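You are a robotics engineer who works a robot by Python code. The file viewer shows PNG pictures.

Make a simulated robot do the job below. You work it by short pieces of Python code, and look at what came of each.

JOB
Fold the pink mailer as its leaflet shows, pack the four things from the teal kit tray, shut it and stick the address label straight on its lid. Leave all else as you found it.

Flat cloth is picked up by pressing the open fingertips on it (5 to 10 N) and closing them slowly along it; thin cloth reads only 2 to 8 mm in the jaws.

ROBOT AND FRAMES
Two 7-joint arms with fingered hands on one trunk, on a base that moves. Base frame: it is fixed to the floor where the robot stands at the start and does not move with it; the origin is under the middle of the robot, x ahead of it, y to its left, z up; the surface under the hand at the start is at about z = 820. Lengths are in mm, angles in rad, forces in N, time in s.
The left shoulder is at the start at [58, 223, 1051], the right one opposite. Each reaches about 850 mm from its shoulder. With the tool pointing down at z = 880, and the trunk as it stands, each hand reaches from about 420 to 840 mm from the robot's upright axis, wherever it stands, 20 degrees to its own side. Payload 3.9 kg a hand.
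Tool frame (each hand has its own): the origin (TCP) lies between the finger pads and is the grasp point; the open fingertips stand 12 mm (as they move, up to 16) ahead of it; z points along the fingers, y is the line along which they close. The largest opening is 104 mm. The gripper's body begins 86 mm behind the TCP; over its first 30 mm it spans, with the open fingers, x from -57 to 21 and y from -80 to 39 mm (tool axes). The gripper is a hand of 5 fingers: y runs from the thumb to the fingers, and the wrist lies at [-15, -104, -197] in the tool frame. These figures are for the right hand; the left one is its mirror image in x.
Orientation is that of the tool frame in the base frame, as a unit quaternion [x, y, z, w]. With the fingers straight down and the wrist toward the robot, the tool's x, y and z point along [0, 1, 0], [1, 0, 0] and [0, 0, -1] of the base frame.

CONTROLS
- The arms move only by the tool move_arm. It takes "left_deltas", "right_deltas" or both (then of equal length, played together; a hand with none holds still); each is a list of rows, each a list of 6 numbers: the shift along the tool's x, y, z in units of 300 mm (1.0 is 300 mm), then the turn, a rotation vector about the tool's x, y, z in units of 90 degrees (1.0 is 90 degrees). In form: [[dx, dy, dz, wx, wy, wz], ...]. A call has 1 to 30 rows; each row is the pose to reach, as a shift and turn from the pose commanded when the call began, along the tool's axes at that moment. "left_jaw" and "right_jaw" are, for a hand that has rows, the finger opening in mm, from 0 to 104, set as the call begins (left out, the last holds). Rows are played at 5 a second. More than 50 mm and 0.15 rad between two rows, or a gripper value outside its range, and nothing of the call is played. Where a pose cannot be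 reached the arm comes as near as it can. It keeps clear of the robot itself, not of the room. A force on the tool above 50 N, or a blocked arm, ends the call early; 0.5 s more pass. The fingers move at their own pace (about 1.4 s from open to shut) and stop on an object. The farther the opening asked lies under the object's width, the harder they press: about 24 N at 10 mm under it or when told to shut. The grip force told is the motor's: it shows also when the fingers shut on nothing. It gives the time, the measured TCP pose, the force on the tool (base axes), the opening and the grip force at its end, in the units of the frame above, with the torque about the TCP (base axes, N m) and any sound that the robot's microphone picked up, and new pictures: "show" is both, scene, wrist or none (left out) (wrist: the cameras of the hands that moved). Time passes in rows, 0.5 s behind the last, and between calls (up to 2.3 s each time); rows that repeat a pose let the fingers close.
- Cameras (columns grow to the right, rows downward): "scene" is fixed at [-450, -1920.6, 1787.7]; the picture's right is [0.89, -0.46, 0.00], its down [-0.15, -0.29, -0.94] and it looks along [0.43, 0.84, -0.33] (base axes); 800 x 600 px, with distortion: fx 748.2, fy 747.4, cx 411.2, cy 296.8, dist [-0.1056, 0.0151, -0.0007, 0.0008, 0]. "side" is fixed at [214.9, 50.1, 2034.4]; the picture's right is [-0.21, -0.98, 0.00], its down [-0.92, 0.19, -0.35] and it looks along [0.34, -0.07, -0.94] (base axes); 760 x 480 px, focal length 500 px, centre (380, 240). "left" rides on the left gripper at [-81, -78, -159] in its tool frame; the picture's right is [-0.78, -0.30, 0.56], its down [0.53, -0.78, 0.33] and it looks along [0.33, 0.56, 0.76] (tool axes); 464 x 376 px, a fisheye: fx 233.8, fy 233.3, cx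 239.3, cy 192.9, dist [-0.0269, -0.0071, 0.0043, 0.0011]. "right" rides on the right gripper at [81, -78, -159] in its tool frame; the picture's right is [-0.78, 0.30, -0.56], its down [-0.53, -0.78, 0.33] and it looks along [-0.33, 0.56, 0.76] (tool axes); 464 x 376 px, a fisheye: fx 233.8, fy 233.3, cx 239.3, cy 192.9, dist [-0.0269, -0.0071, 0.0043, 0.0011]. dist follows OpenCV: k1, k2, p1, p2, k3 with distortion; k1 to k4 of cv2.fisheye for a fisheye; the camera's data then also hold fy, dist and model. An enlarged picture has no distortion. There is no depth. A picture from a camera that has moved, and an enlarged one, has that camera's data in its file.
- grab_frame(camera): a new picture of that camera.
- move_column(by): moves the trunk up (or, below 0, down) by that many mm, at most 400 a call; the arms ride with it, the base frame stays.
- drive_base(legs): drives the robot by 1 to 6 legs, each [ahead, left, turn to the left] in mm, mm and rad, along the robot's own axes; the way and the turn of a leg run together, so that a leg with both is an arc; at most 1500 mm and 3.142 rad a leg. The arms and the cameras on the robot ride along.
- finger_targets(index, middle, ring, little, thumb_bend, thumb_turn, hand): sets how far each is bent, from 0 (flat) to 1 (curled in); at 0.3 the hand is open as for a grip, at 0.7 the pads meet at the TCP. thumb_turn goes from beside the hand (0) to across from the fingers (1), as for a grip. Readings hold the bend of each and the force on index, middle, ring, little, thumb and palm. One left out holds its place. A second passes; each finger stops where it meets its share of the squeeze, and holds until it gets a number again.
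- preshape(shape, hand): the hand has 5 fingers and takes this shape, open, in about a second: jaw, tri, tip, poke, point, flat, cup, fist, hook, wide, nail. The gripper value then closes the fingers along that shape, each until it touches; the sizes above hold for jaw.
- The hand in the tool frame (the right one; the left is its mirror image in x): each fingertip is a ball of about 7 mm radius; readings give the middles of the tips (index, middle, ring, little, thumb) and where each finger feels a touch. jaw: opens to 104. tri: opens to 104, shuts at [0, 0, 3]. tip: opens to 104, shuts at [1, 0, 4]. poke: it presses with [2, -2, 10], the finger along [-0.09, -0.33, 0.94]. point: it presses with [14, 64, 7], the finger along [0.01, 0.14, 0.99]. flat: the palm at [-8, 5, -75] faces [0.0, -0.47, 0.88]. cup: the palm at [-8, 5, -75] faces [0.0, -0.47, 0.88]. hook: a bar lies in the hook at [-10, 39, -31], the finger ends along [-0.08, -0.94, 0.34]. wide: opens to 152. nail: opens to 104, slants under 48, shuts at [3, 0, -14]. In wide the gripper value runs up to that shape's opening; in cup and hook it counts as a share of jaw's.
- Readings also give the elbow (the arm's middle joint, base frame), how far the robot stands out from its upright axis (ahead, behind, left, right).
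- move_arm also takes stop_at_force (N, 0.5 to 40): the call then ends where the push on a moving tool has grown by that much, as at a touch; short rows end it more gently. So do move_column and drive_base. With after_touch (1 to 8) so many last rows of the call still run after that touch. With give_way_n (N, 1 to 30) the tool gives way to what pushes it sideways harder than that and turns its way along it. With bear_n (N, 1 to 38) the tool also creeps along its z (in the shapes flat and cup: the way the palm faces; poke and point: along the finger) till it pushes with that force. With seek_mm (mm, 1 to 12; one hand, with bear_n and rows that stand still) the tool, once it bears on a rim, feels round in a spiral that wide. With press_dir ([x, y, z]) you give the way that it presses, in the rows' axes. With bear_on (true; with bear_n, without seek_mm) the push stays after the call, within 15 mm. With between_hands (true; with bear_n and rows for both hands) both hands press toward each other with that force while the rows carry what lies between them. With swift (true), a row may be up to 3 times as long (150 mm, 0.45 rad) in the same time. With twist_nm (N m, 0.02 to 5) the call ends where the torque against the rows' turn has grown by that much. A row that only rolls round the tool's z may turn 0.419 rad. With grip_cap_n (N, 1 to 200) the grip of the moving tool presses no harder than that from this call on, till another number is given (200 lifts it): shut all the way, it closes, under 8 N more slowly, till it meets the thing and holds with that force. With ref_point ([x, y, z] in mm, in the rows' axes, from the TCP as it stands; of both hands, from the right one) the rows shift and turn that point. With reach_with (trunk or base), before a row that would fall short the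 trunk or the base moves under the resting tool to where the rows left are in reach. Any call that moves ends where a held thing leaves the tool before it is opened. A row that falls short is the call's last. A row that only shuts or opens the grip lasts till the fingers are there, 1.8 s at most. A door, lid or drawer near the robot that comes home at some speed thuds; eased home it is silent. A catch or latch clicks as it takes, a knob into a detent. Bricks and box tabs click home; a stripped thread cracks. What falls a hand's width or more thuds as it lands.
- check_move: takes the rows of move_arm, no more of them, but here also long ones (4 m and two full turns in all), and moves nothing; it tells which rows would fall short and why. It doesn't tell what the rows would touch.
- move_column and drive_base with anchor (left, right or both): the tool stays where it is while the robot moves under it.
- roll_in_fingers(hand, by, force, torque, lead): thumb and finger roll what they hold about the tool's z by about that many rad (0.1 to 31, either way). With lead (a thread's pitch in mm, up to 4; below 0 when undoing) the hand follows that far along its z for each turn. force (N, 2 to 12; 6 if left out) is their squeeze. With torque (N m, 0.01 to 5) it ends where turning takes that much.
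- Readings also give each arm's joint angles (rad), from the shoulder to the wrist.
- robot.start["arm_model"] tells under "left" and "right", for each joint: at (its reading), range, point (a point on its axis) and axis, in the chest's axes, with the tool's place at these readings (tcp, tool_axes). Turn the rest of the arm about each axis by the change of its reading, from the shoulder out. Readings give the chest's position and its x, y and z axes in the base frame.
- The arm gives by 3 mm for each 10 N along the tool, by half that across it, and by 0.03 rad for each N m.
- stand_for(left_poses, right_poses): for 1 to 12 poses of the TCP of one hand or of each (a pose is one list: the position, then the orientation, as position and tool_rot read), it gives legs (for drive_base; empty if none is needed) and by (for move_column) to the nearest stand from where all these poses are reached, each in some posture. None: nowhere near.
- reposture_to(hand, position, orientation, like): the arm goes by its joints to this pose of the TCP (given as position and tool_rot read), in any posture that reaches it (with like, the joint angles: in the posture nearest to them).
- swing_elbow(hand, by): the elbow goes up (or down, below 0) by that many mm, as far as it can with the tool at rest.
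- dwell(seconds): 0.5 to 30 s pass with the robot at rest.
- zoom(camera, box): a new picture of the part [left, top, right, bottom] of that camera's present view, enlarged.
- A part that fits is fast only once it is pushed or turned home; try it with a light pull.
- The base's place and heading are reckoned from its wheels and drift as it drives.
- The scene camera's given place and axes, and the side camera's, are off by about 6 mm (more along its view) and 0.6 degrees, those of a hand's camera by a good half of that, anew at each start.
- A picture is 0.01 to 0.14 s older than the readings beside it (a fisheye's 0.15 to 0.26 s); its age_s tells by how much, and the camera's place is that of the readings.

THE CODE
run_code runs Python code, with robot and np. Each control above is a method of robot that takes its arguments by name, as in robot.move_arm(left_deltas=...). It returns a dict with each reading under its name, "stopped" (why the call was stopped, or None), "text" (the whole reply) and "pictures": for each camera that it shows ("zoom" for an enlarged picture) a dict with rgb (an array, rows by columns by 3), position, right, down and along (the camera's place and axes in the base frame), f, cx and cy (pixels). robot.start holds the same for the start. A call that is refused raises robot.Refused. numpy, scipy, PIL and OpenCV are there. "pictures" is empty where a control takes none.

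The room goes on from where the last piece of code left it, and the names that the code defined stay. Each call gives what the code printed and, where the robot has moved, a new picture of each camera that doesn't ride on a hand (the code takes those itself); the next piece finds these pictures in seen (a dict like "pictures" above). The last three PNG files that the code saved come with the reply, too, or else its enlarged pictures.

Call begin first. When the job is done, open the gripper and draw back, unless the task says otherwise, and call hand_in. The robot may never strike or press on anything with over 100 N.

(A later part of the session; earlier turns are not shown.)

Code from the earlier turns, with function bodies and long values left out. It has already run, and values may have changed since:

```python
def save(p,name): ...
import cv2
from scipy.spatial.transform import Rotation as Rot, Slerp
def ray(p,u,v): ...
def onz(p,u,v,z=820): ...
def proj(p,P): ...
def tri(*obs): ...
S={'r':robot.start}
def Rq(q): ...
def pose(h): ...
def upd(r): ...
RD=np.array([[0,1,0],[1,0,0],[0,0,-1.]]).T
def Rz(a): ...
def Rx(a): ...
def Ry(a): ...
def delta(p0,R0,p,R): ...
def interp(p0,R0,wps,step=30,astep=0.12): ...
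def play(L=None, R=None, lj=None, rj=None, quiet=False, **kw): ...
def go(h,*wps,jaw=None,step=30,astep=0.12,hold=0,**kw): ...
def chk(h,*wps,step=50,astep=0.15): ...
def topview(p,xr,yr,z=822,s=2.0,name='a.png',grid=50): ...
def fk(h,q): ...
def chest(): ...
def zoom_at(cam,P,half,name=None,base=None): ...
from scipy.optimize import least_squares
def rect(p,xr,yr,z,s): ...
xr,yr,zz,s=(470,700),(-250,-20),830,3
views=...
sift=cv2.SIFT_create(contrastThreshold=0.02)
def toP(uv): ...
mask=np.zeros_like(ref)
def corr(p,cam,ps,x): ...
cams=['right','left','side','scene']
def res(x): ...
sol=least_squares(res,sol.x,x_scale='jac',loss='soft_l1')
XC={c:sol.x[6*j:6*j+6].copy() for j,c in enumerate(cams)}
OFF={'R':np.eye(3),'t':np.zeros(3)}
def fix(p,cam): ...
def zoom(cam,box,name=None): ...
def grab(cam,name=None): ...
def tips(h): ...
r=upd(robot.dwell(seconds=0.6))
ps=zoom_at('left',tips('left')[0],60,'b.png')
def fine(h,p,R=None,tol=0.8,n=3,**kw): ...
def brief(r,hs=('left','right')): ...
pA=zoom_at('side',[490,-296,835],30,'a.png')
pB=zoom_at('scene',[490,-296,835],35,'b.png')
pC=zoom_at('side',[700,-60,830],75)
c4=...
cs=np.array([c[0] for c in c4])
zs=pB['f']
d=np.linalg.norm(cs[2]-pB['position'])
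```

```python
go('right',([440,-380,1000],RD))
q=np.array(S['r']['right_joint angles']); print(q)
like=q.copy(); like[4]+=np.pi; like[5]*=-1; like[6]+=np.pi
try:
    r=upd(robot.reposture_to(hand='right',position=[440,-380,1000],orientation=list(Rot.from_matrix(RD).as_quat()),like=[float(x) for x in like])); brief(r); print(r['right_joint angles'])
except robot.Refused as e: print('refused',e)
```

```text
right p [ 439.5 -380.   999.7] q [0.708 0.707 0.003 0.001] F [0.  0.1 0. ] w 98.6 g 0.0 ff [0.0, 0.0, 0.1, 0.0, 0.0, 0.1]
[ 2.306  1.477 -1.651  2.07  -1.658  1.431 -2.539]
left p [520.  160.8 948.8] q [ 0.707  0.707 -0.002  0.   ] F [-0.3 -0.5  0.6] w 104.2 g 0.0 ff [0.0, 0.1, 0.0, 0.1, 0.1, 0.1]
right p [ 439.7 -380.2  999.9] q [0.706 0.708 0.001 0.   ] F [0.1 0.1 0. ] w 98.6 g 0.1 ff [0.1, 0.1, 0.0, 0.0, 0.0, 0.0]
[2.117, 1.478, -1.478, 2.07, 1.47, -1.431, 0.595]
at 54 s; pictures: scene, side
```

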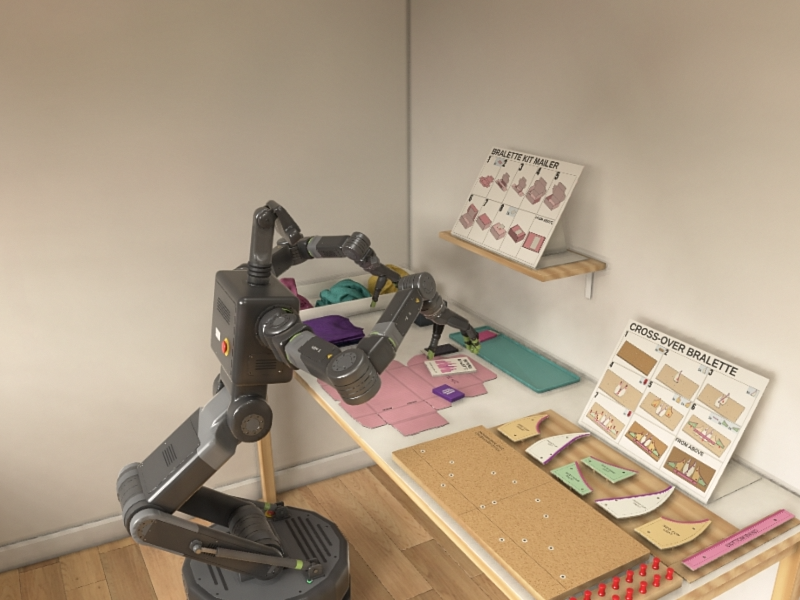

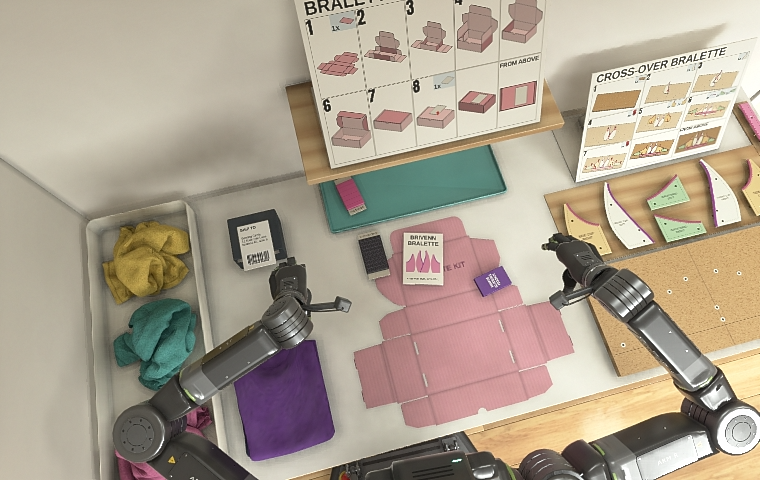

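```python
go('right',([485,-291,900],Rz(13)@RD))
TIP={}
for sh,ws in (('wide',(152,130,115,100,90)),('tip',(104,70,40,20,8,0)),('tri',(104,20,0,40,50,60,72))):
    upd(robot.preshape(shape=sh,hand='right'))
    for w in ws:
        r=go('right',pose('right')[0],jaw=w,hold=3,quiet=True); TIP[sh,w]=np.array(r['right_fingertips']); print(sh,w,r['right_width'],r['right_fingertips'])
```

```text
right p [ 486.4 -290.6  901.6] q [0.623 0.782 0.    0.   ] F [ 0.2 -0.8 -0.7] w 98.6 g 0.0 ff [0.0, 0.0, 0.0, 0.0, 0.1, 0.1]
wide 152 151.3 [[5.7, 83.0, -13.9], [-10.7, 83.3, -13.0], [-28.7, 82.7, -16.9], [-45.8, 77.5, -38.3], [-0.4, -82.4, -14.8]]
wide 130 130.8 [[5.8, 70.6, -4.8], [-10.6, 72.4, -4.6], [-27.8, 72.9, -7.8], [-42.9, 70.3, -29.0], [-0.3, -72.1, -6.6]]
wide 115 114.4 [[5.4, 64.3, 0.0], [-10.8, 65.4, 0.7], [-27.2, 64.7, -1.5], [-42.5, 62.9, -22.8], [-0.7, -64.9, -1.1]]
wide 100 98.4 [[6.2, 56.7, 2.1], [-11.5, 58.0, 4.0], [-26.7, 57.3, 0.0], [-43.3, 55.1, -19.0], [-0.5, -57.8, 1.9]]
wide 90 93.5 [[5.7, 50.2, 6.3], [-10.9, 49.0, 4.1], [-27.2, 53.0, 0.8], [-43.1, 51.8, -16.4], [0.4, -43.0, 5.7]]
tip 104 96.8 [[0.4, 56.3, 3.3], [-9.8, -3.6, -46.4], [-25.4, -7.0, -55.1], [-36.3, -7.6, -60.5], [0.0, -59.8, 2.5]]
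tip 70 75.2 [[-0.3, 41.9, 4.5], [-9.8, -3.6, -46.4], [-25.4, -7.0, -55.1], [-37.4, -8.2, -62.2], [0.6, -42.7, 4.2]]
tip 40 40.9 [[0.4, 27.3, 4.2], [-9.8, -3.6, -46.4], [-24.5, -7.2, -56.1], [-36.1, -7.8, -62.0], [0.4, -28.4, 3.1]]
tip 20 16.4 [[-0.3, 16.5, 3.5], [-9.8, -3.6, -46.4], [-24.5, -7.2, -56.1], [-36.1, -7.8, -62.0], [0.4, -17.6, 2.9]]
tip 8 6.3 [[1.0, 10.9, 3.8], [-9.8, -3.6, -46.4], [-24.8, -6.6, -55.4], [-36.6, -7.9, -62.4], [0.1, -12.4, 2.9]]
tip 0 0.0 [[1.5, 2.5, 3.6], [-8.3, -3.7, -56.8], [-25.4, -6.4, -62.6], [-35.6, -7.0, -67.9], [-3.1, -3.5, 1.3]]
tri 104 101.3 [[9.1, 58.5, 3.6], [-8.7, 58.5, 3.8], [-24.6, -8.2, -56.2], [-37.2, -8.8, -61.9], [0.1, -60.5, 2.1]]
tri 20 21.2 [[8.1, 17.1, 4.1], [-9.1, 16.7, 3.6], [-25.4, -6.9, -55.4], [-36.1, -8.0, -62.1], [0.2, -18.0, 3.3]]
tri 0 0.0 [[5.9, 5.3, 3.7], [-7.7, 2.0, 2.0], [-24.9, -7.8, -61.8], [-36.3, -6.9, -68.3], [0.0, -2.3, 1.7]]
tri 40 39.6 [[8.5, 26.9, 4.3], [-9.2, 27.6, 3.5], [-25.3, -7.8, -54.4], [-35.9, -7.8, -62.3], [-0.4, -28.4, 3.5]]
tri 50 49.3 [[9.8, 32.2, 3.6], [-8.7, 32.0, 3.6], [-25.3, -7.8, -54.4], [-35.9, -7.8, -62.3], [0.1, -33.1, 3.3]]
tri 60 58.4 [[9.2, 37.3, 4.0], [-8.2, 37.1, 4.5], [-25.3, -7.8, -54.4], [-35.9, -7.8, -62.3], [0.1, -38.5, 3.0]]
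tri 72 70.8 [[8.6, 43.1, 4.8], [-8.2, 42.8, 3.8], [-25.3, -7.8, -54.4], [-35.9, -7.8, -62.3], [0.4, -42.8, 2.6]]
at 88 s; pictures: scene, side
```

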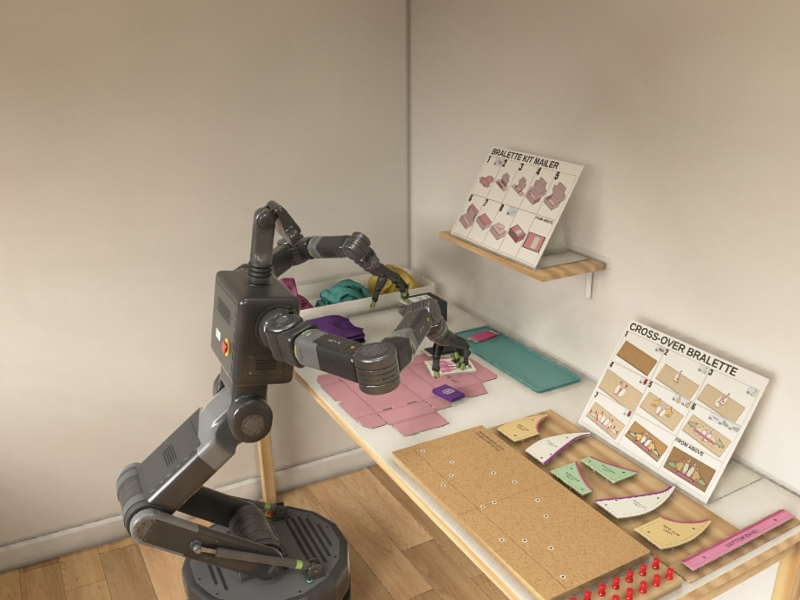

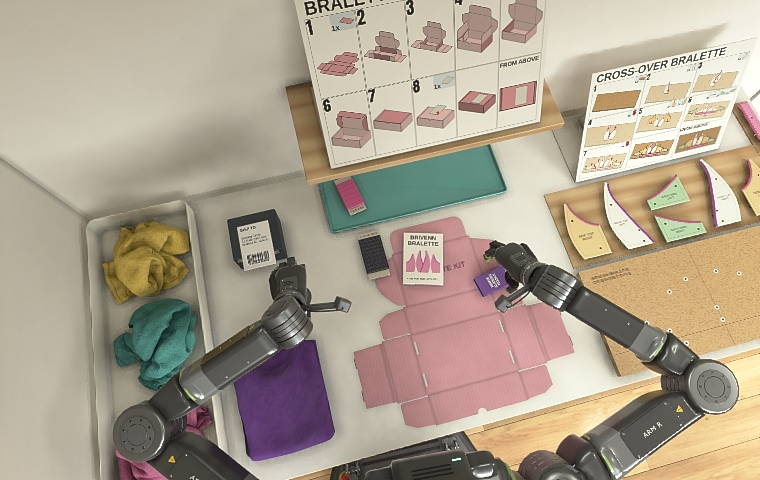

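```python
Rg=Rz(13)@RD
go('right',([485.3,-291.3,850],Rg),jaw=66); fine('right',[485.3,-291.3,850],Rg)
r=go('right',([485.3,-291.3,830],Rg),step=2.5,stop_at_force=1.5); print(tips('right'))
zoom_at('right',[485,-291,830],60,'a.png')
p0=pose('right')[0]
r=go('right',p0+[0,0,0.5],jaw=30,hold=7,grip_cap_n=8); print(tips('right'))
r=go('right',p0+[0,0,40],step=8)
zoom_at('scene',pose('right')[0],40,'b.png');
```

```text
right p [ 486.6 -291.8  849.2] q [0.623 0.782 0.    0.   ] F [ 0.2 -0.5 -0.3] w 66.1 g 0.0 ff [0.1, 0.0, 0.1, 0.0, 0.0, 0.1]
right fine err [ 0.1  0.5 -0.7]
right p [ 485.4 -291.7  834.6] q [ 0.62   0.785  0.    -0.001] F [-0.2  0.1  0.5] w 66.1 g 0.2 ff [0.0, 0.9, 0.0, 0.0, 0.0, 0.0]
STOPPED stopped in row 8 (right hand): the force on the tool changed by as much as was asked; the commanded pose now lies on the row's line, as far along as the tool got
[[ 523.146 -273.246  830.364]
 [ 526.275 -290.697  830.937]
 [ 484.135 -317.172  889.571]
 [ 486.227 -328.508  896.853]
 [ 444.931 -300.922  831.352]]
right p [ 484.1 -291.9  835.4] q [ 0.62   0.785 -0.001 -0.002] F [0.1 0.4 0. ] w 45.1 g 7.8 ff [3.6, 4.1, 0.0, 0.0, 7.6, 0.0]
[[ 510.055 -277.076  831.2  ]
 [ 514.988 -293.478  830.963]
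 [ 485.324 -317.026  901.872]
 [ 487.804 -329.088  906.351]
 [ 453.06  -298.876  832.529]]
right p [ 485.  -291.7  874.1] q [ 0.62   0.785 -0.001 -0.002] F [-0.8 -0.5 -0.2] w 45.1 g 8.2 ff [3.6, 4.3, 0.0, 0.0, 7.7, 0.1]
at 96 s; pictures: scene, side, a.png, b.png
```

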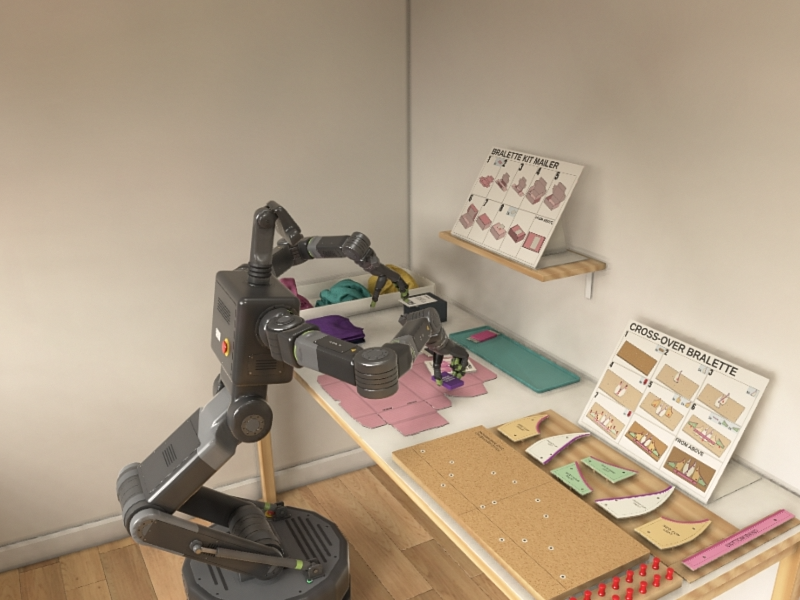

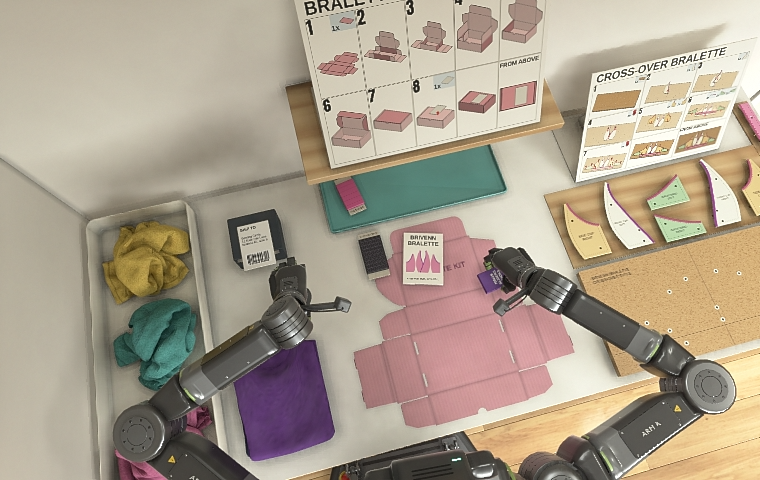

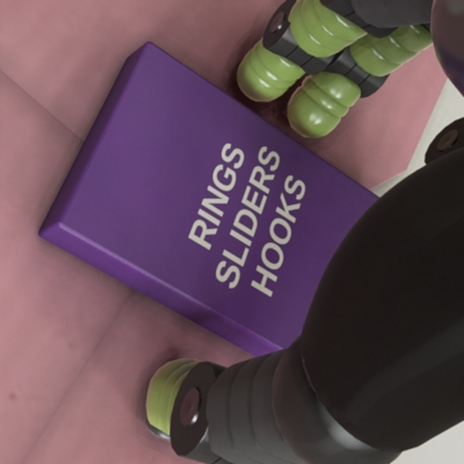

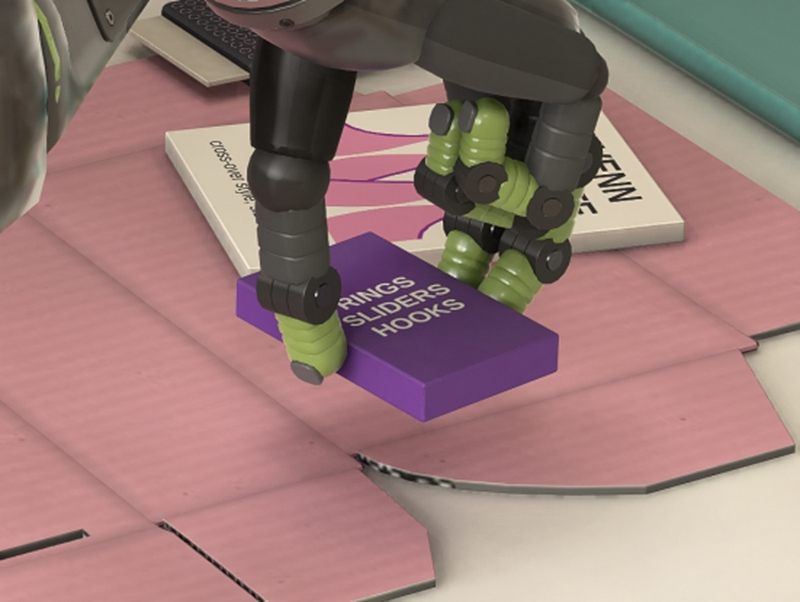

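```python
Rp=Rz(3)@RD
t=chk('right',([765,-325,870],Rp),([765,-325,832],Rp))
if t.startswith('every'):
    go('right',([765,-325,870],Rp),step=25); go('right',([765,-325,848],Rp),step=10)
    r=go('right',([765,-325,828],Rp),step=2.5,stop_at_force=1.5); print(tips('right')[[0,1,4]])
    p0=pose('right')[0]
    go('right',p0+[0,0,0.5],jaw=66,hold=4); go('right',p0+[0,0,45],step=10); go('right',([620,-250,900],Rp))
    zoom('scene',[420,310,590,410],'a.png')
```

```text
7 rows: every row is in reach
right fingertips at the last pose, as now bent (base frame): [[794.0, -316.0, 830.0], [795.0, -333.0, 830.0], [761.0, -351.0, 900.0], [762.0, -362.0, 905.0], [733.0, -327.0, 831.0]]
right p [ 765.4 -327.2  871.5] q [0.689 0.725 0.    0.002] F [-0.2 -0.8  0.6] w 44.4 g 7.7 ff [3.1, 4.3, 0.1, 0.0, 7.3, 0.0]
right p [ 764.2 -323.4  848. ] q [ 0.689  0.725 -0.003 -0.001] F [-0.5 -0.3 -0.5] w 44.4 g 7.9 ff [3.2, 4.5, 0.1, 0.0, 7.8, 0.0]
right p [ 765.6 -323.2  836.4] q [0.689 0.725 0.003 0.001] F [ 0.9 -0.5  0. ] w 44.8 g 8.1 ff [3.4, 4.6, 0.0, 0.0, 8.1, 0.1]
STOPPED stopped in row 7 (right hand): the force on the tool changed by as much as was asked; the commanded pose now lies on the row's line, as far along as the tool got
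[[ 794.302 -312.316  833.192]
 [ 794.884 -329.506  832.145]
 [ 734.948 -324.553  833.025]]
right p [ 765.7 -323.4  836.7] q [0.689 0.725 0.003 0.001] F [-0.1 -0.4  0. ] w 67.0 g 0.0 ff [0.0, 0.0, 0.1, 0.0, 0.0, 0.1]
right p [ 765.8 -323.9  883.5] q [0.689 0.725 0.003 0.001] F [-0.1  0.6  0. ] w 67.0 g 0.0 ff [0.0, 0.0, 0.0, 0.0, 0.0, 0.0]
right p [ 620.3 -248.8  897.5] q [ 0.689  0.725 -0.001  0.   ] F [-0.7  0.   0.1] w 67.0 g 0.2 ff [0.0, 0.0, 0.1, 0.0, 0.1, 0.1]
at 109 s; pictures: scene, side, a.png
```

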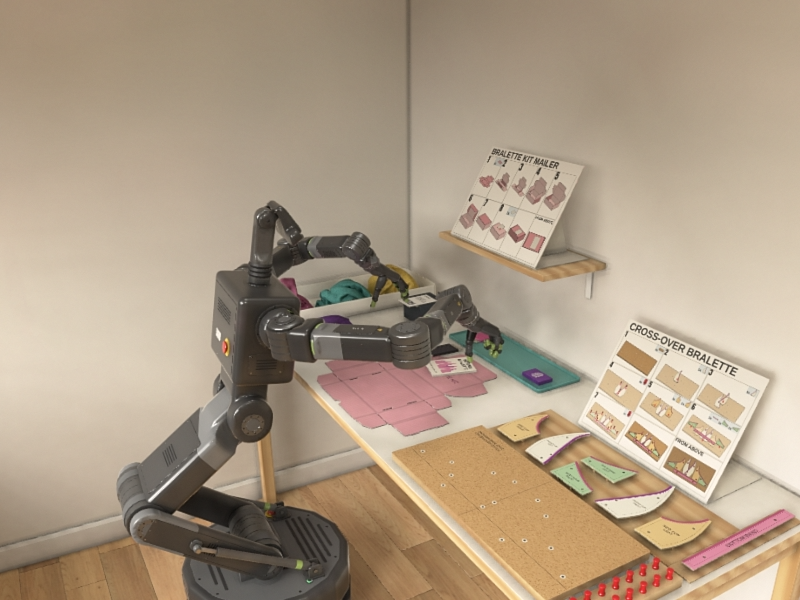

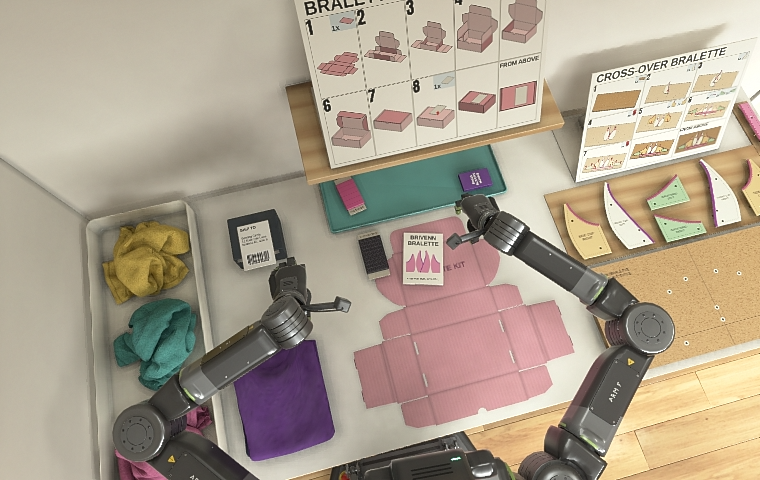

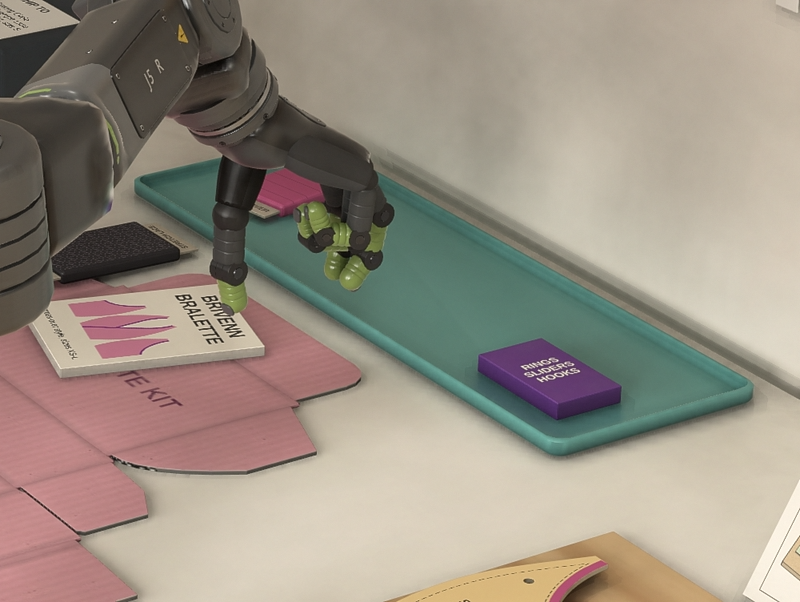

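```python
Rg=Rz(76.6)@RD; cb=np.array([579.0,-135.8,0])
upd(robot.preshape(shape='wide',hand='right'))
c=cb+Rg[:,0]*4   # thumb at x=0, fingers' middle at x≈-4
t=chk('right',(c+[0,0,870],Rg),(c+[0,0,830],Rg))
if t.startswith('every'):
    go('right',(c+[0,0,870],Rg),jaw=112); go('right',(c+[0,0,845],Rg),step=10); fine('right',c+[0,0,845],Rg)
    print(tips('right'))
    zoom_at('right',cb+[0,0,828],80,'a.png');zoom_at('scene',cb+[0,0,828],45,'b.png')
```

```text
10 rows: every row is in reach
right fingertips at the last pose, as now bent (base frame): [[587.0, -55.0, 846.0], [603.0, -59.0, 845.0], [620.0, -68.0, 844.0], [635.0, -79.0, 861.0], [556.0, -217.0, 846.0]]
right p [ 572.9 -135.6  871.6] q [ 0.116  0.993 -0.001  0.001] F [ 0.1 -0.3 -0.9] w 108.7 g 0.1 ff [0.0, 0.0, 0.0, 0.1, 0.0, 0.0]
right p [ 574.8 -135.5  846.1] q [ 0.117  0.993 -0.001  0.   ] F [ 0.2 -0.6 -0.3] w 108.7 g 0.1 ff [0.1, 0.1, 0.1, 0.1, 0.0, 0.1]
right fine err [ 0.8 -0.  -0.8]
[[ 584.185  -73.639  842.574]
 [ 600.483  -76.437  842.443]
 [ 618.357  -78.269  846.007]
 [ 632.65   -85.268  866.187]
 [ 560.711 -197.483  844.343]]
at 116 s; pictures: scene, side, a.png, b.png
```

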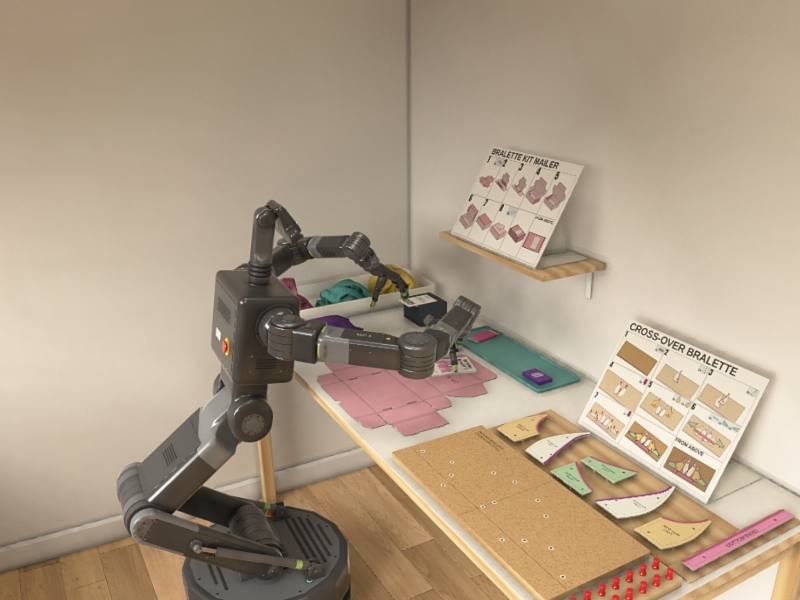

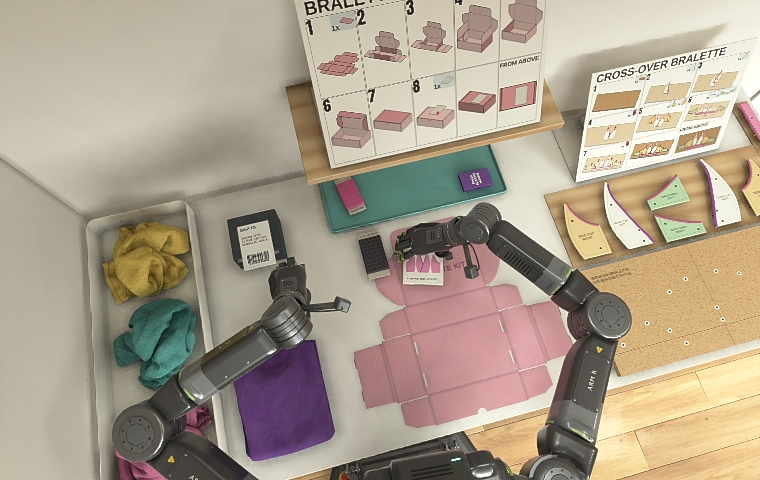

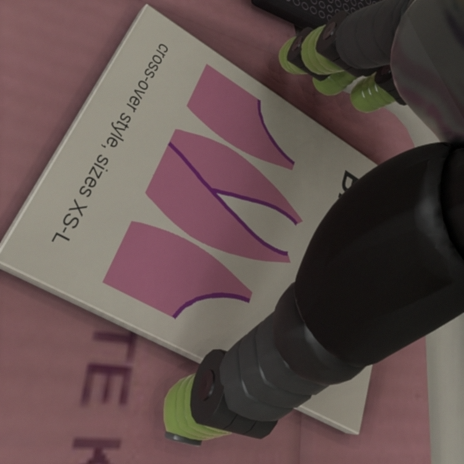

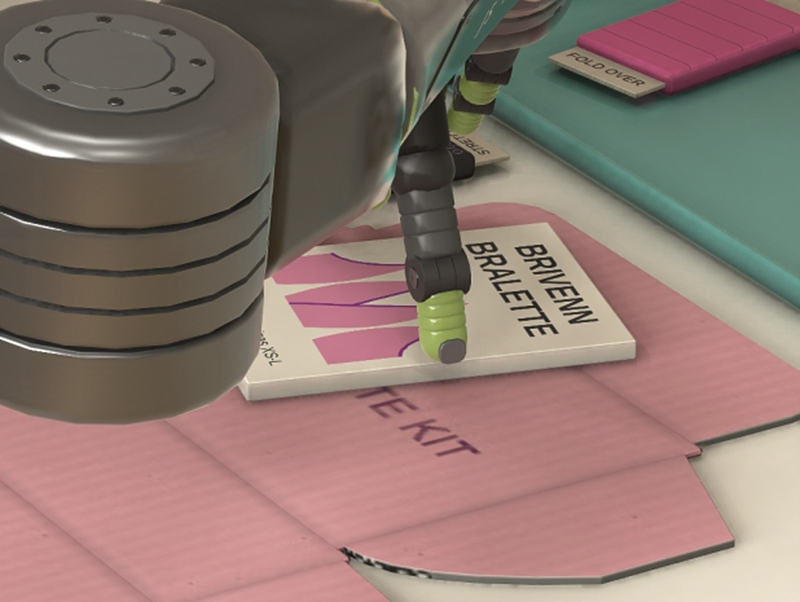

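```python
Rg2=Rg@Rx(-0.8)  # thumb a little lower
print((Rg2@np.array([0,-63,0]))[2])
r=go('right',(c+[0,0,826],Rg2),step=2.5,stop_at_force=2); print(tips('right'))
p0=pose('right')[0]
r=go('right',p0,jaw=80,hold=8,grip_cap_n=10,bear_n=2); print(tips('right'))
p0=pose('right')[0]
r=go('right',p0+[0,0,25],step=5); print(tips('right'))
zoom_at('right',cb+[0,0,848],80,'a.png');zoom_at('scene',cb+[0,0,848],45,'b.png');
```

```text
-0.879617361366152
right p [ 575.9 -135.   831.7] q [0.118 0.993 0.005 0.   ] F [-0.1 -0.5  1.2] w 108.9 g 0.1 ff [0.0, 0.9, 0.0, 0.0, 0.0, 0.0]
STOPPED stopped in row 8 (right hand): the force on the tool changed by as much as was asked; the commanded pose now lies on the row's line, as far along as the tool got
[[ 584.19   -73.724  830.818]
 [ 600.488  -76.521  830.71 ]
 [ 618.351  -78.395  834.312]
 [ 632.575  -85.63   854.458]
 [ 560.711 -197.58   831.061]]
right p [ 574.7 -135.1  836.1] q [ 0.117  0.993  0.004 -0.001] F [0.2 0.6 3. ] w 92.1 g 10.5 ff [5.4, 4.0, 0.6, 0.1, 8.7, 0.0]
[[ 579.999  -85.334  831.801]
 [ 597.896  -89.619  832.848]
 [ 612.516  -93.45   836.401]
 [ 627.33  -100.902  850.025]
 [ 561.518 -192.389  833.745]]
right p [ 575.4 -137.   850. ] q [ 0.117  0.993  0.005 -0.001] F [ 0.1 -0.2 -0.8] w 80.7 g 8.7 ff [0.1, 0.1, 0.0, 0.1, 0.0, 0.0]
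STOPPED stopped in row 5 (right hand): the held thing left the tool; the commanded pose is now the measured one
[[ 580.189  -89.369  846.18 ]
 [ 596.968  -93.582  845.924]
 [ 613.081  -96.346  850.283]
 [ 627.648 -101.401  863.82 ]
 [ 564.347 -184.504  846.926]]
at 121 s; pictures: scene, side, a.png, b.png
```

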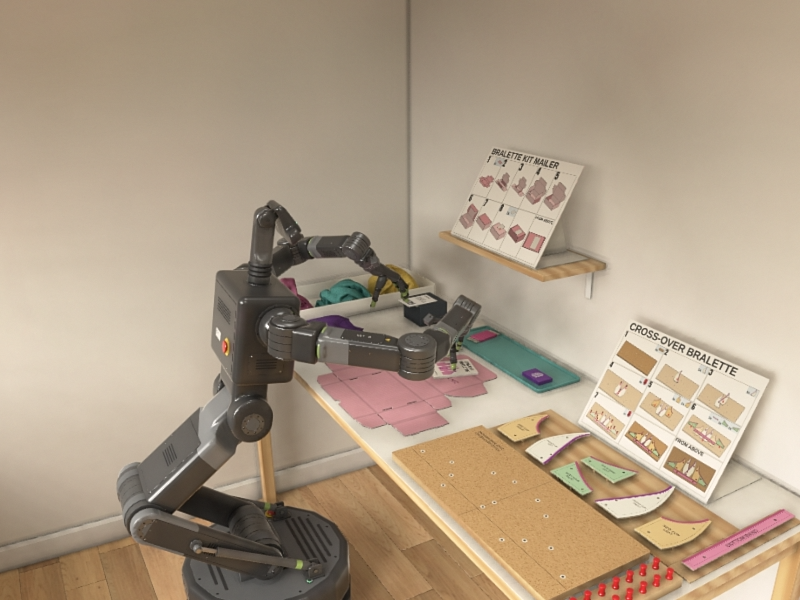

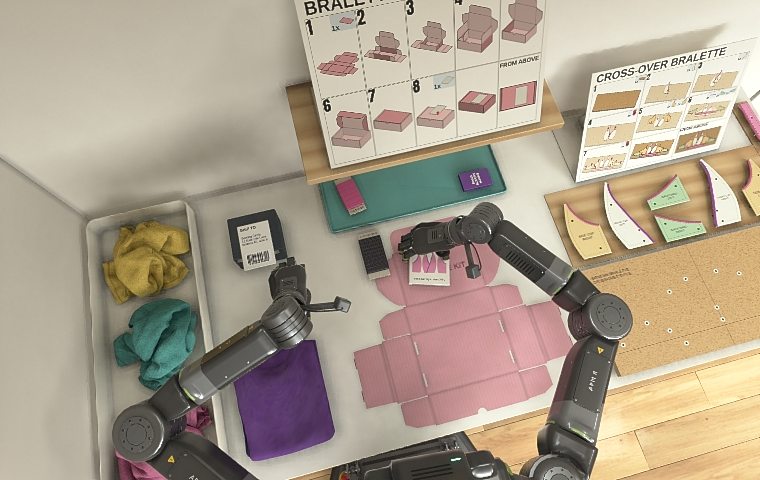

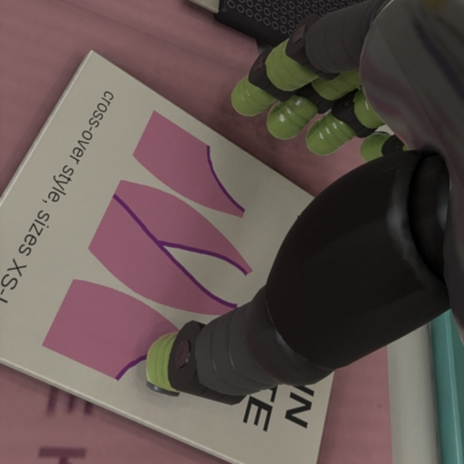

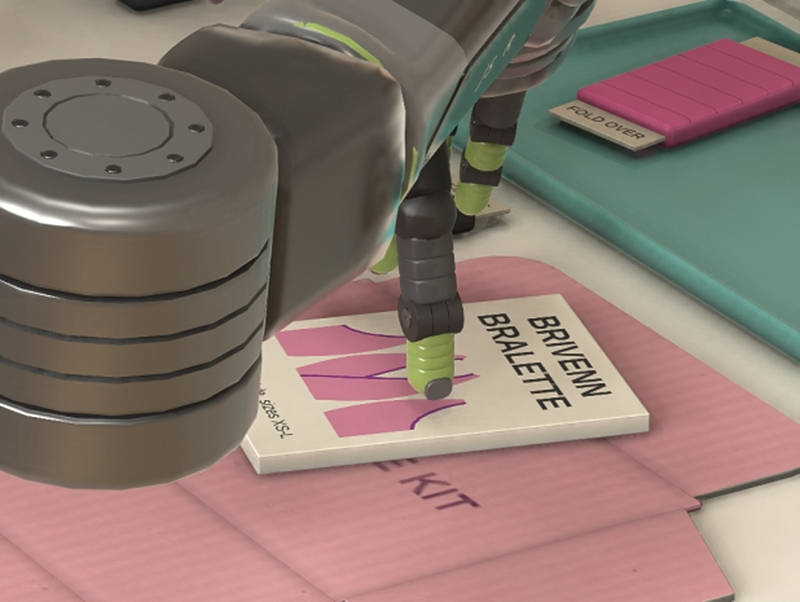

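```python
go('right',(c+[0,-20,900],Rg),jaw=112)
pz=zoom_at('right',[577,-150,828],90,'b.png'); 
def locate(p,z,guess,half=130):
    # booklet pose by matching against the reference view
    xr2=(guess[0]-half,guess[0]+half); yr2=(guess[1]-half,guess[1]+half)
    g=cv2.cvtColor(rect(p,xr2,yr2,z,3),cv2.COLOR_RGB2GRAY)
    k,d=sift.detectAndCompute(g,None); m=[a for a,b in cv2.BFMatcher().knnMatch(BK['d'],d,k=2) if a.distance<0.8*b.distance]
    A=np.float32([BK['xy'][a.queryIdx] for a in m]);B=np.float32([[xr2[1]-k[a.trainIdx].pt[1]/3,yr2[1]-k[a.trainIdx].pt[0]/3] for a in m])
    M,inl=cv2.estimateAffinePartial2D(A,B,ransacReprojThreshold=1.0)
    return M[:,2],np.degrees(np.arctan2(M[1,0],M[0,0])),np.hypot(M[0,0],M[1,0]),int(inl.sum())
prc=corr(views[2][2],'right',views[2][1],XC['right'])
qd=np.array([onz(prc,*q,z=828.8) for q in [(249,125),(397,200),(339,376),(141,316)]]); print(qd,[np.linalg.norm(qd[i]-qd[i-1]) for i in range(4)])
ax=(qd[0]+qd[1]-qd[2]-qd[3]); a0=np.degrees(np.arctan2(ax[1],ax[0])); c0=qd.mean(0); print(c0,a0)
g=cv2.cvtColor(rect(prc,xr,yr,828.8,3),cv2.COLOR_RGB2GRAY); k,d=sift.detectAndCompute(g,mask)
BK={'d':d,'xy':(np.array([[xr[1]-a.pt[1]/3,yr[1]-a.pt[0]/3] for a in k])-c0[:2])@Rz(a0)[:2,:2]}
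print(locate(pz,828.8,[577,-150]))
```

```text
right p [ 576.1 -155.4  899.2] q [0.118 0.993 0.001 0.001] F [0.7 0.1 0.3] w 112.4 g 0.1 ff [0.1, 0.0, 0.0, 0.0, 0.1, 0.0]
[[ 655.7   -103.081  828.8  ]
 [ 632.947 -199.131  828.8  ]
 [ 504.022 -169.058  828.8  ]
 [ 524.653  -72.472  828.8  ]] [np.float64(134.57392442343422), np.float64(98.70827537553423), np.float64(132.3856761783865), np.float64(98.76493128802998)]
[ 579.331 -135.935  828.8  ] -13.138973663702297
(array([ 577.444, -151.653]), np.float64(-13.358503503917477), np.float64(1.0015760026531495), 201)
at 122 s; pictures: scene, side, b.png
```

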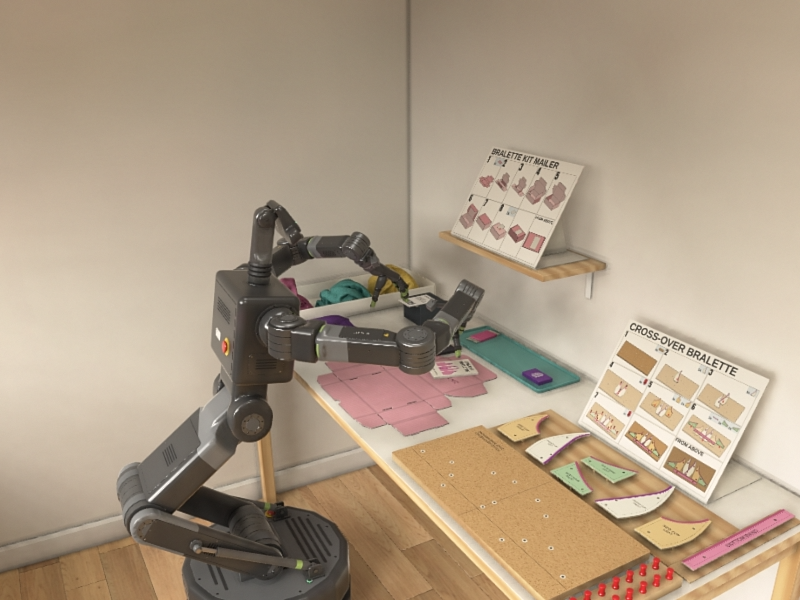

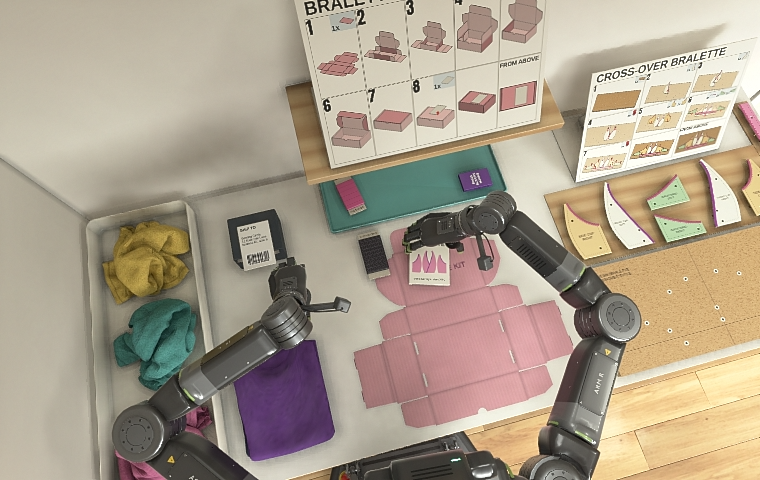

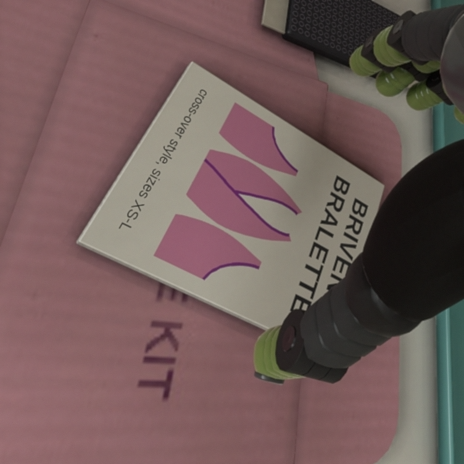

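```python
cb=np.array([577.4,-151.7,0]); Rg=Rz(76.6)@RD; Rg2=Rg@Rx(-1.6)
c=cb+Rg[:,0]*2
go('right',(c+[0,0,845],Rg2),jaw=110,step=15); fine('right',c+[0,0,845],Rg2)
r=go('right',(c+[0,0,826],Rg2),step=2.5,stop_at_force=2); print(tips('right')[[0,1,2,4]])
p0=pose('right')[0]
r=go('right',p0,hold=5,bear_n=7); print(tips('right')[[0,1,2,4]])
p0=pose('right')[0]
r=go('right',p0,jaw=85,hold=10,grip_cap_n=5,bear_n=7); print(tips('right')[[0,1,2,4]])
zoom_at('right',cb+[0,0,830],70,'a.png');zoom_at('scene',cb+[0,0,835],35,'b.png');
```

```text
right p [ 575.3 -150.3  845.6] q [ 0.117  0.993  0.012 -0.002] F [ 0.7 -0.1 -0.4] w 111.5 g 0.1 ff [0.0, 0.0, 0.1, 0.1, 0.0, 0.1]
right fine err [-0.4  0.4  0.5]
right p [ 573.6 -151.7  832. ] q [0.116 0.993 0.013 0.005] F [ 1.1 -0.1  1.5] w 111.6 g 0.1 ff [0.1, 0.1, 0.0, 0.0, 1.3, 0.1]
STOPPED stopped in row 8 (right hand): the force on the tool changed by as much as was asked; the commanded pose now lies on the row's line, as far along as the tool got
[[ 581.954  -89.542  832.442]
 [ 598.207  -94.284  831.335]
 [ 613.936  -97.609  835.458]
 [ 559.176 -212.184  830.421]]
right p [ 574.  -151.7  831.8] q [0.117 0.993 0.015 0.005] F [0.2 0.2 5.6] w 111.1 g 0.1 ff [0.0, 3.3, 0.0, 0.1, 3.2, 0.0]
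[[ 582.476  -89.561  832.493]
 [ 598.409  -94.35   831.069]
 [ 614.441  -97.703  835.491]
 [ 558.663 -213.311  830.43 ]]
right p [ 574.5 -151.9  832.7] q [0.117 0.993 0.014 0.005] F [-0.8 -1.7  7.5] w 102.0 g 5.1 ff [0.7, 2.3, 0.5, 0.0, 5.3, 0.1]
[[ 582.181  -98.33   830.427]
 [ 598.872  -99.458  831.118]
 [ 612.47  -107.852  834.676]
 [ 560.823 -209.211  829.091]]
at 130 s; pictures: scene, side, a.png, b.png
```

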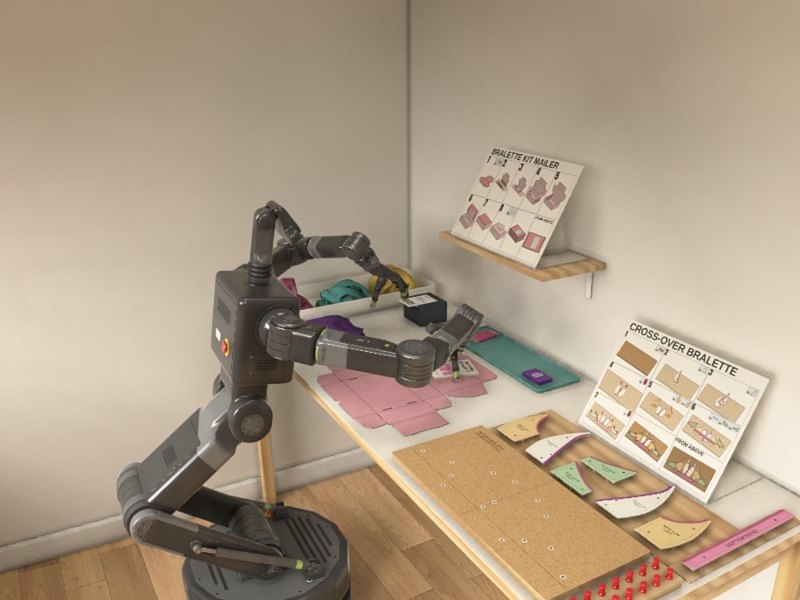

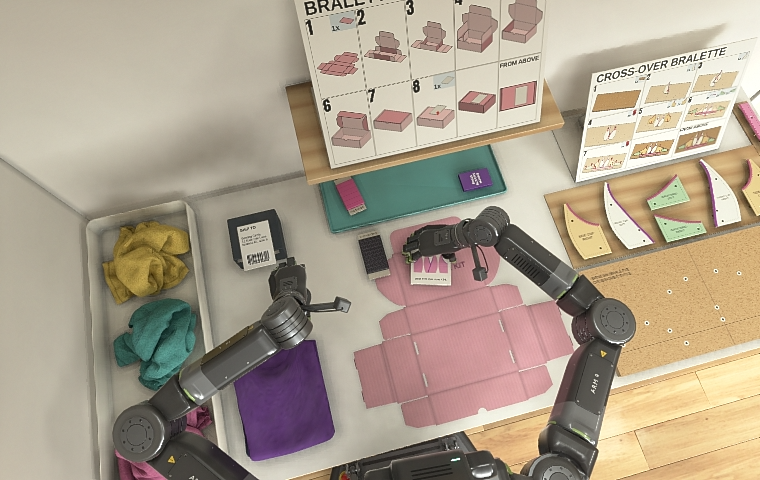

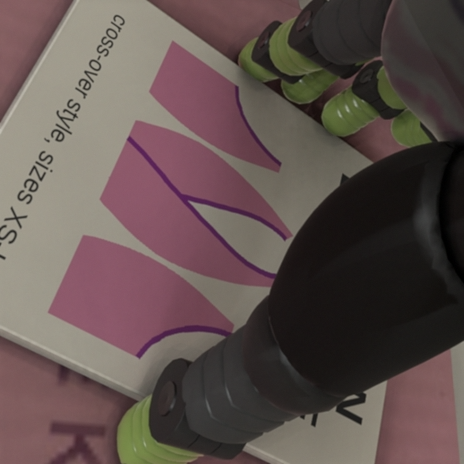

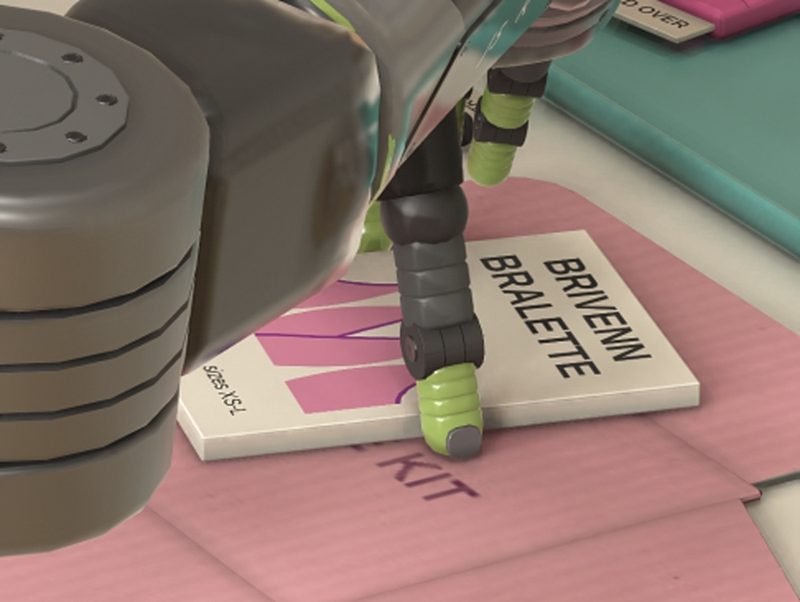

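```python
p0=pose('right')[0]
r=go('right',p0+[0,0,3],step=0.6,hold=3); print(tips('right')[[0,1,2,4]])
r=go('right',p0+[0,0,16],step=2); print(tips('right')[[0,1,2,4]])
zoom_at('right',cb+[0,0,840],70,'a.png');zoom_at('scene',cb+[0,0,845],35,'b.png');
```

```text
right p [ 573.4 -151.7  832.5] q [0.118 0.993 0.014 0.005] F [ 0.4 -1.2  4.4] w 97.1 g 4.9 ff [2.0, 1.8, 0.9, 0.0, 5.8, 0.1]
[[ 581.188  -98.146  830.228]
 [ 597.393 -100.911  829.968]
 [ 612.065 -107.82   832.68 ]
 [ 558.927 -208.405  828.797]]
right p [ 574.3 -151.9  844.4] q [0.117 0.993 0.014 0.003] F [ 0.6 -0.5  0.6] w 91.5 g 0.1 ff [0.1, 0.0, 0.0, 0.0, 0.0, 0.1]
STOPPED stopped in row 9 (right hand): the held thing left the tool; the commanded pose is now the measured one
[[ 580.405 -104.045  839.351]
 [ 596.869 -105.684  841.76 ]
 [ 612.245 -109.696  846.295]
 [ 562.733 -201.222  838.754]]
at 134 s; pictures: scene, side, a.png, b.png
```

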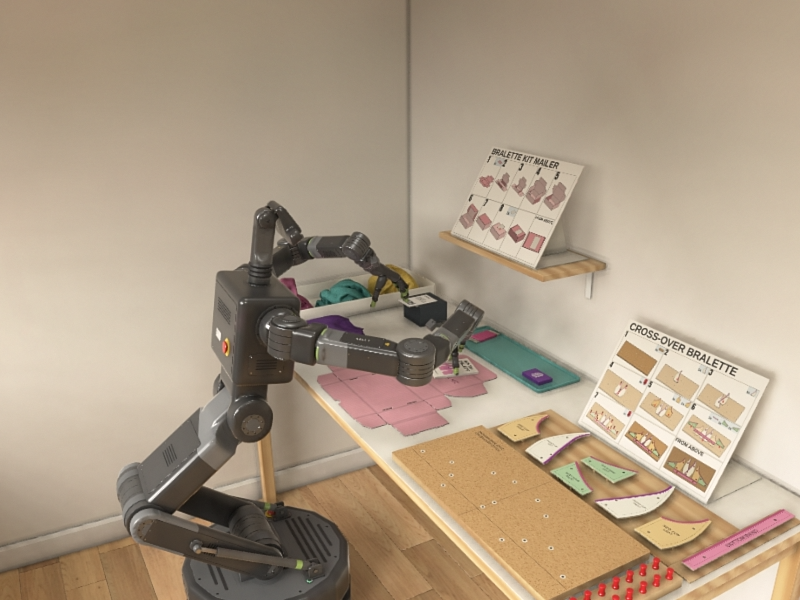

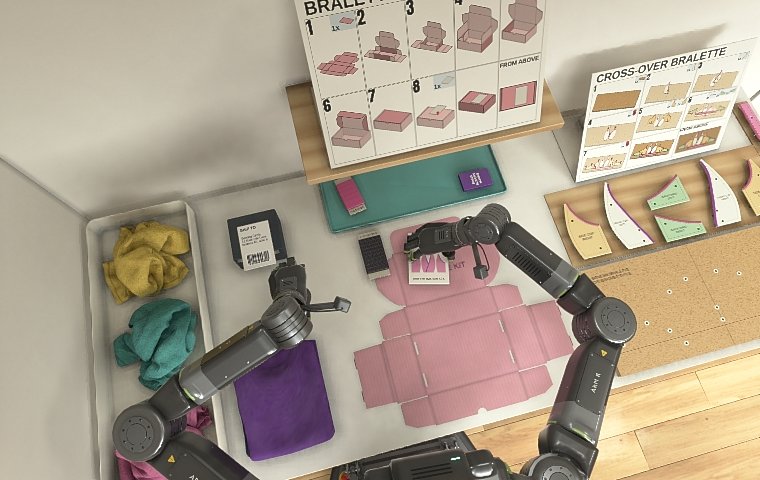

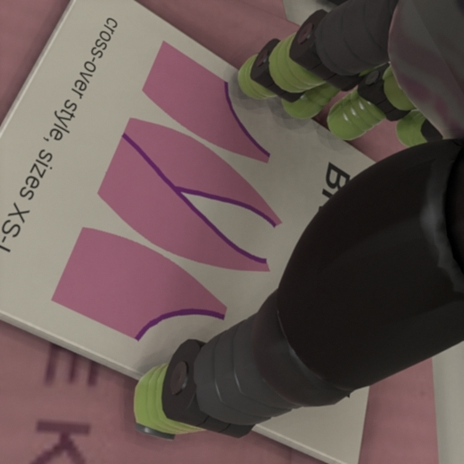

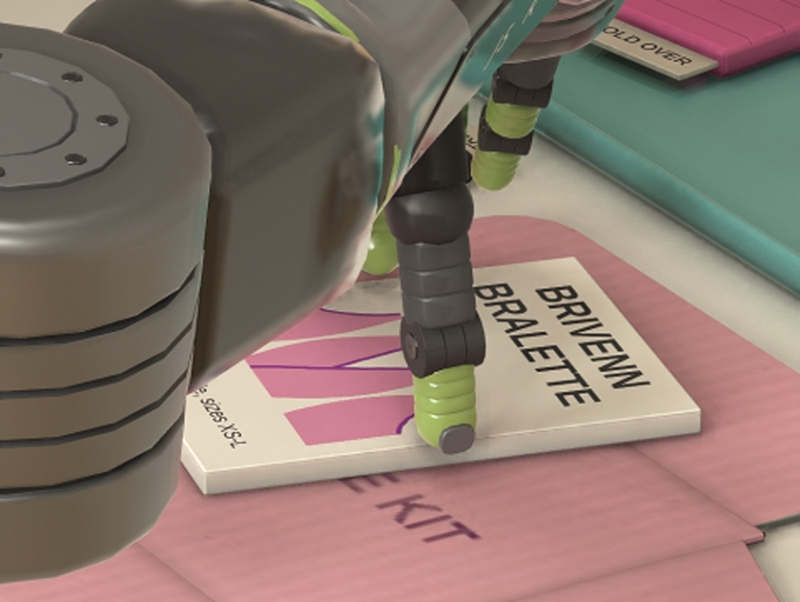

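```python
go('right',(c+[0,0,895],Rg),jaw=104,step=10)
upd(robot.preshape(shape='tri',hand='right'))
r=go('right',pose('right')[0],jaw=104,hold=3); print(r['right_fingertips'])
pz=zoom_at('right',[577,-150,828],90); L=locate(pz,828.8,[577,-150]); print(L)
cb=np.r_[L[0],0]; Rg=Rz(90+L[1])@RD
T=np.array(r['right_fingertips']); mid=((T[0]+T[1])/2+T[4])/2; print(mid)
tilt=-np.degrees(np.arctan2((T[0,2]+T[1,2])/2-T[4,2],118)); Rg2=Rg@Rx(tilt); print(tilt)
c=cb-Rg2@mid*[1,1,0]
go('right',(c+[0,0,843],Rg2),step=15); fine('right',c+[0,0,843],Rg2,tol=0.6)
print((tips('right')[[0,1,4]]-cb)@Rz(L[1]))
zoom_at('right',cb+[0,0,830],70,'a.png');zoom_at('scene',cb+[0,0,835],35,'b.png');
```

```text
right p [ 575.2 -150.8  894.6] q [0.117 0.993 0.    0.002] F [ 0.8 -0.2  0.6] w 103.4 g 0.1 ff [0.1, 0.1, 0.0, 0.1, 0.0, 0.0]
right p [ 575.2 -150.9  894.2] q [0.117 0.993 0.    0.002] F [ 0.   0.3 -0.3] w 103.1 g 0.0 ff [0.0, 0.0, 0.0, 0.0, 0.0, 0.0]
[[9.3, 58.7, 2.7], [-9.2, 58.2, 4.4], [-25.0, -6.8, -54.6], [-35.7, -9.3, -61.8], [-0.2, -59.2, 1.4]]
(array([ 577.862, -148.253]), np.float64(-11.472672994158636), np.float64(0.9935259741408238), 184)
[-0.075 -0.375  2.475]
-1.0438330244263219
right p [ 579.6 -148.6  843.6] q [ 0.1    0.995  0.009 -0.002] F [-0.3 -0.3  0.7] w 103.1 g 0.0 ff [0.0, 0.1, 0.1, 0.0, 0.1, 0.0]
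right fine err [ 0.   0.5 -0.3]
[[ -9.426  59.577 840.824]
 [  9.075  59.099 839.128]
 [  0.063 -58.331 840.464]]
at 140 s; pictures: scene, side, a.png, b.png
```

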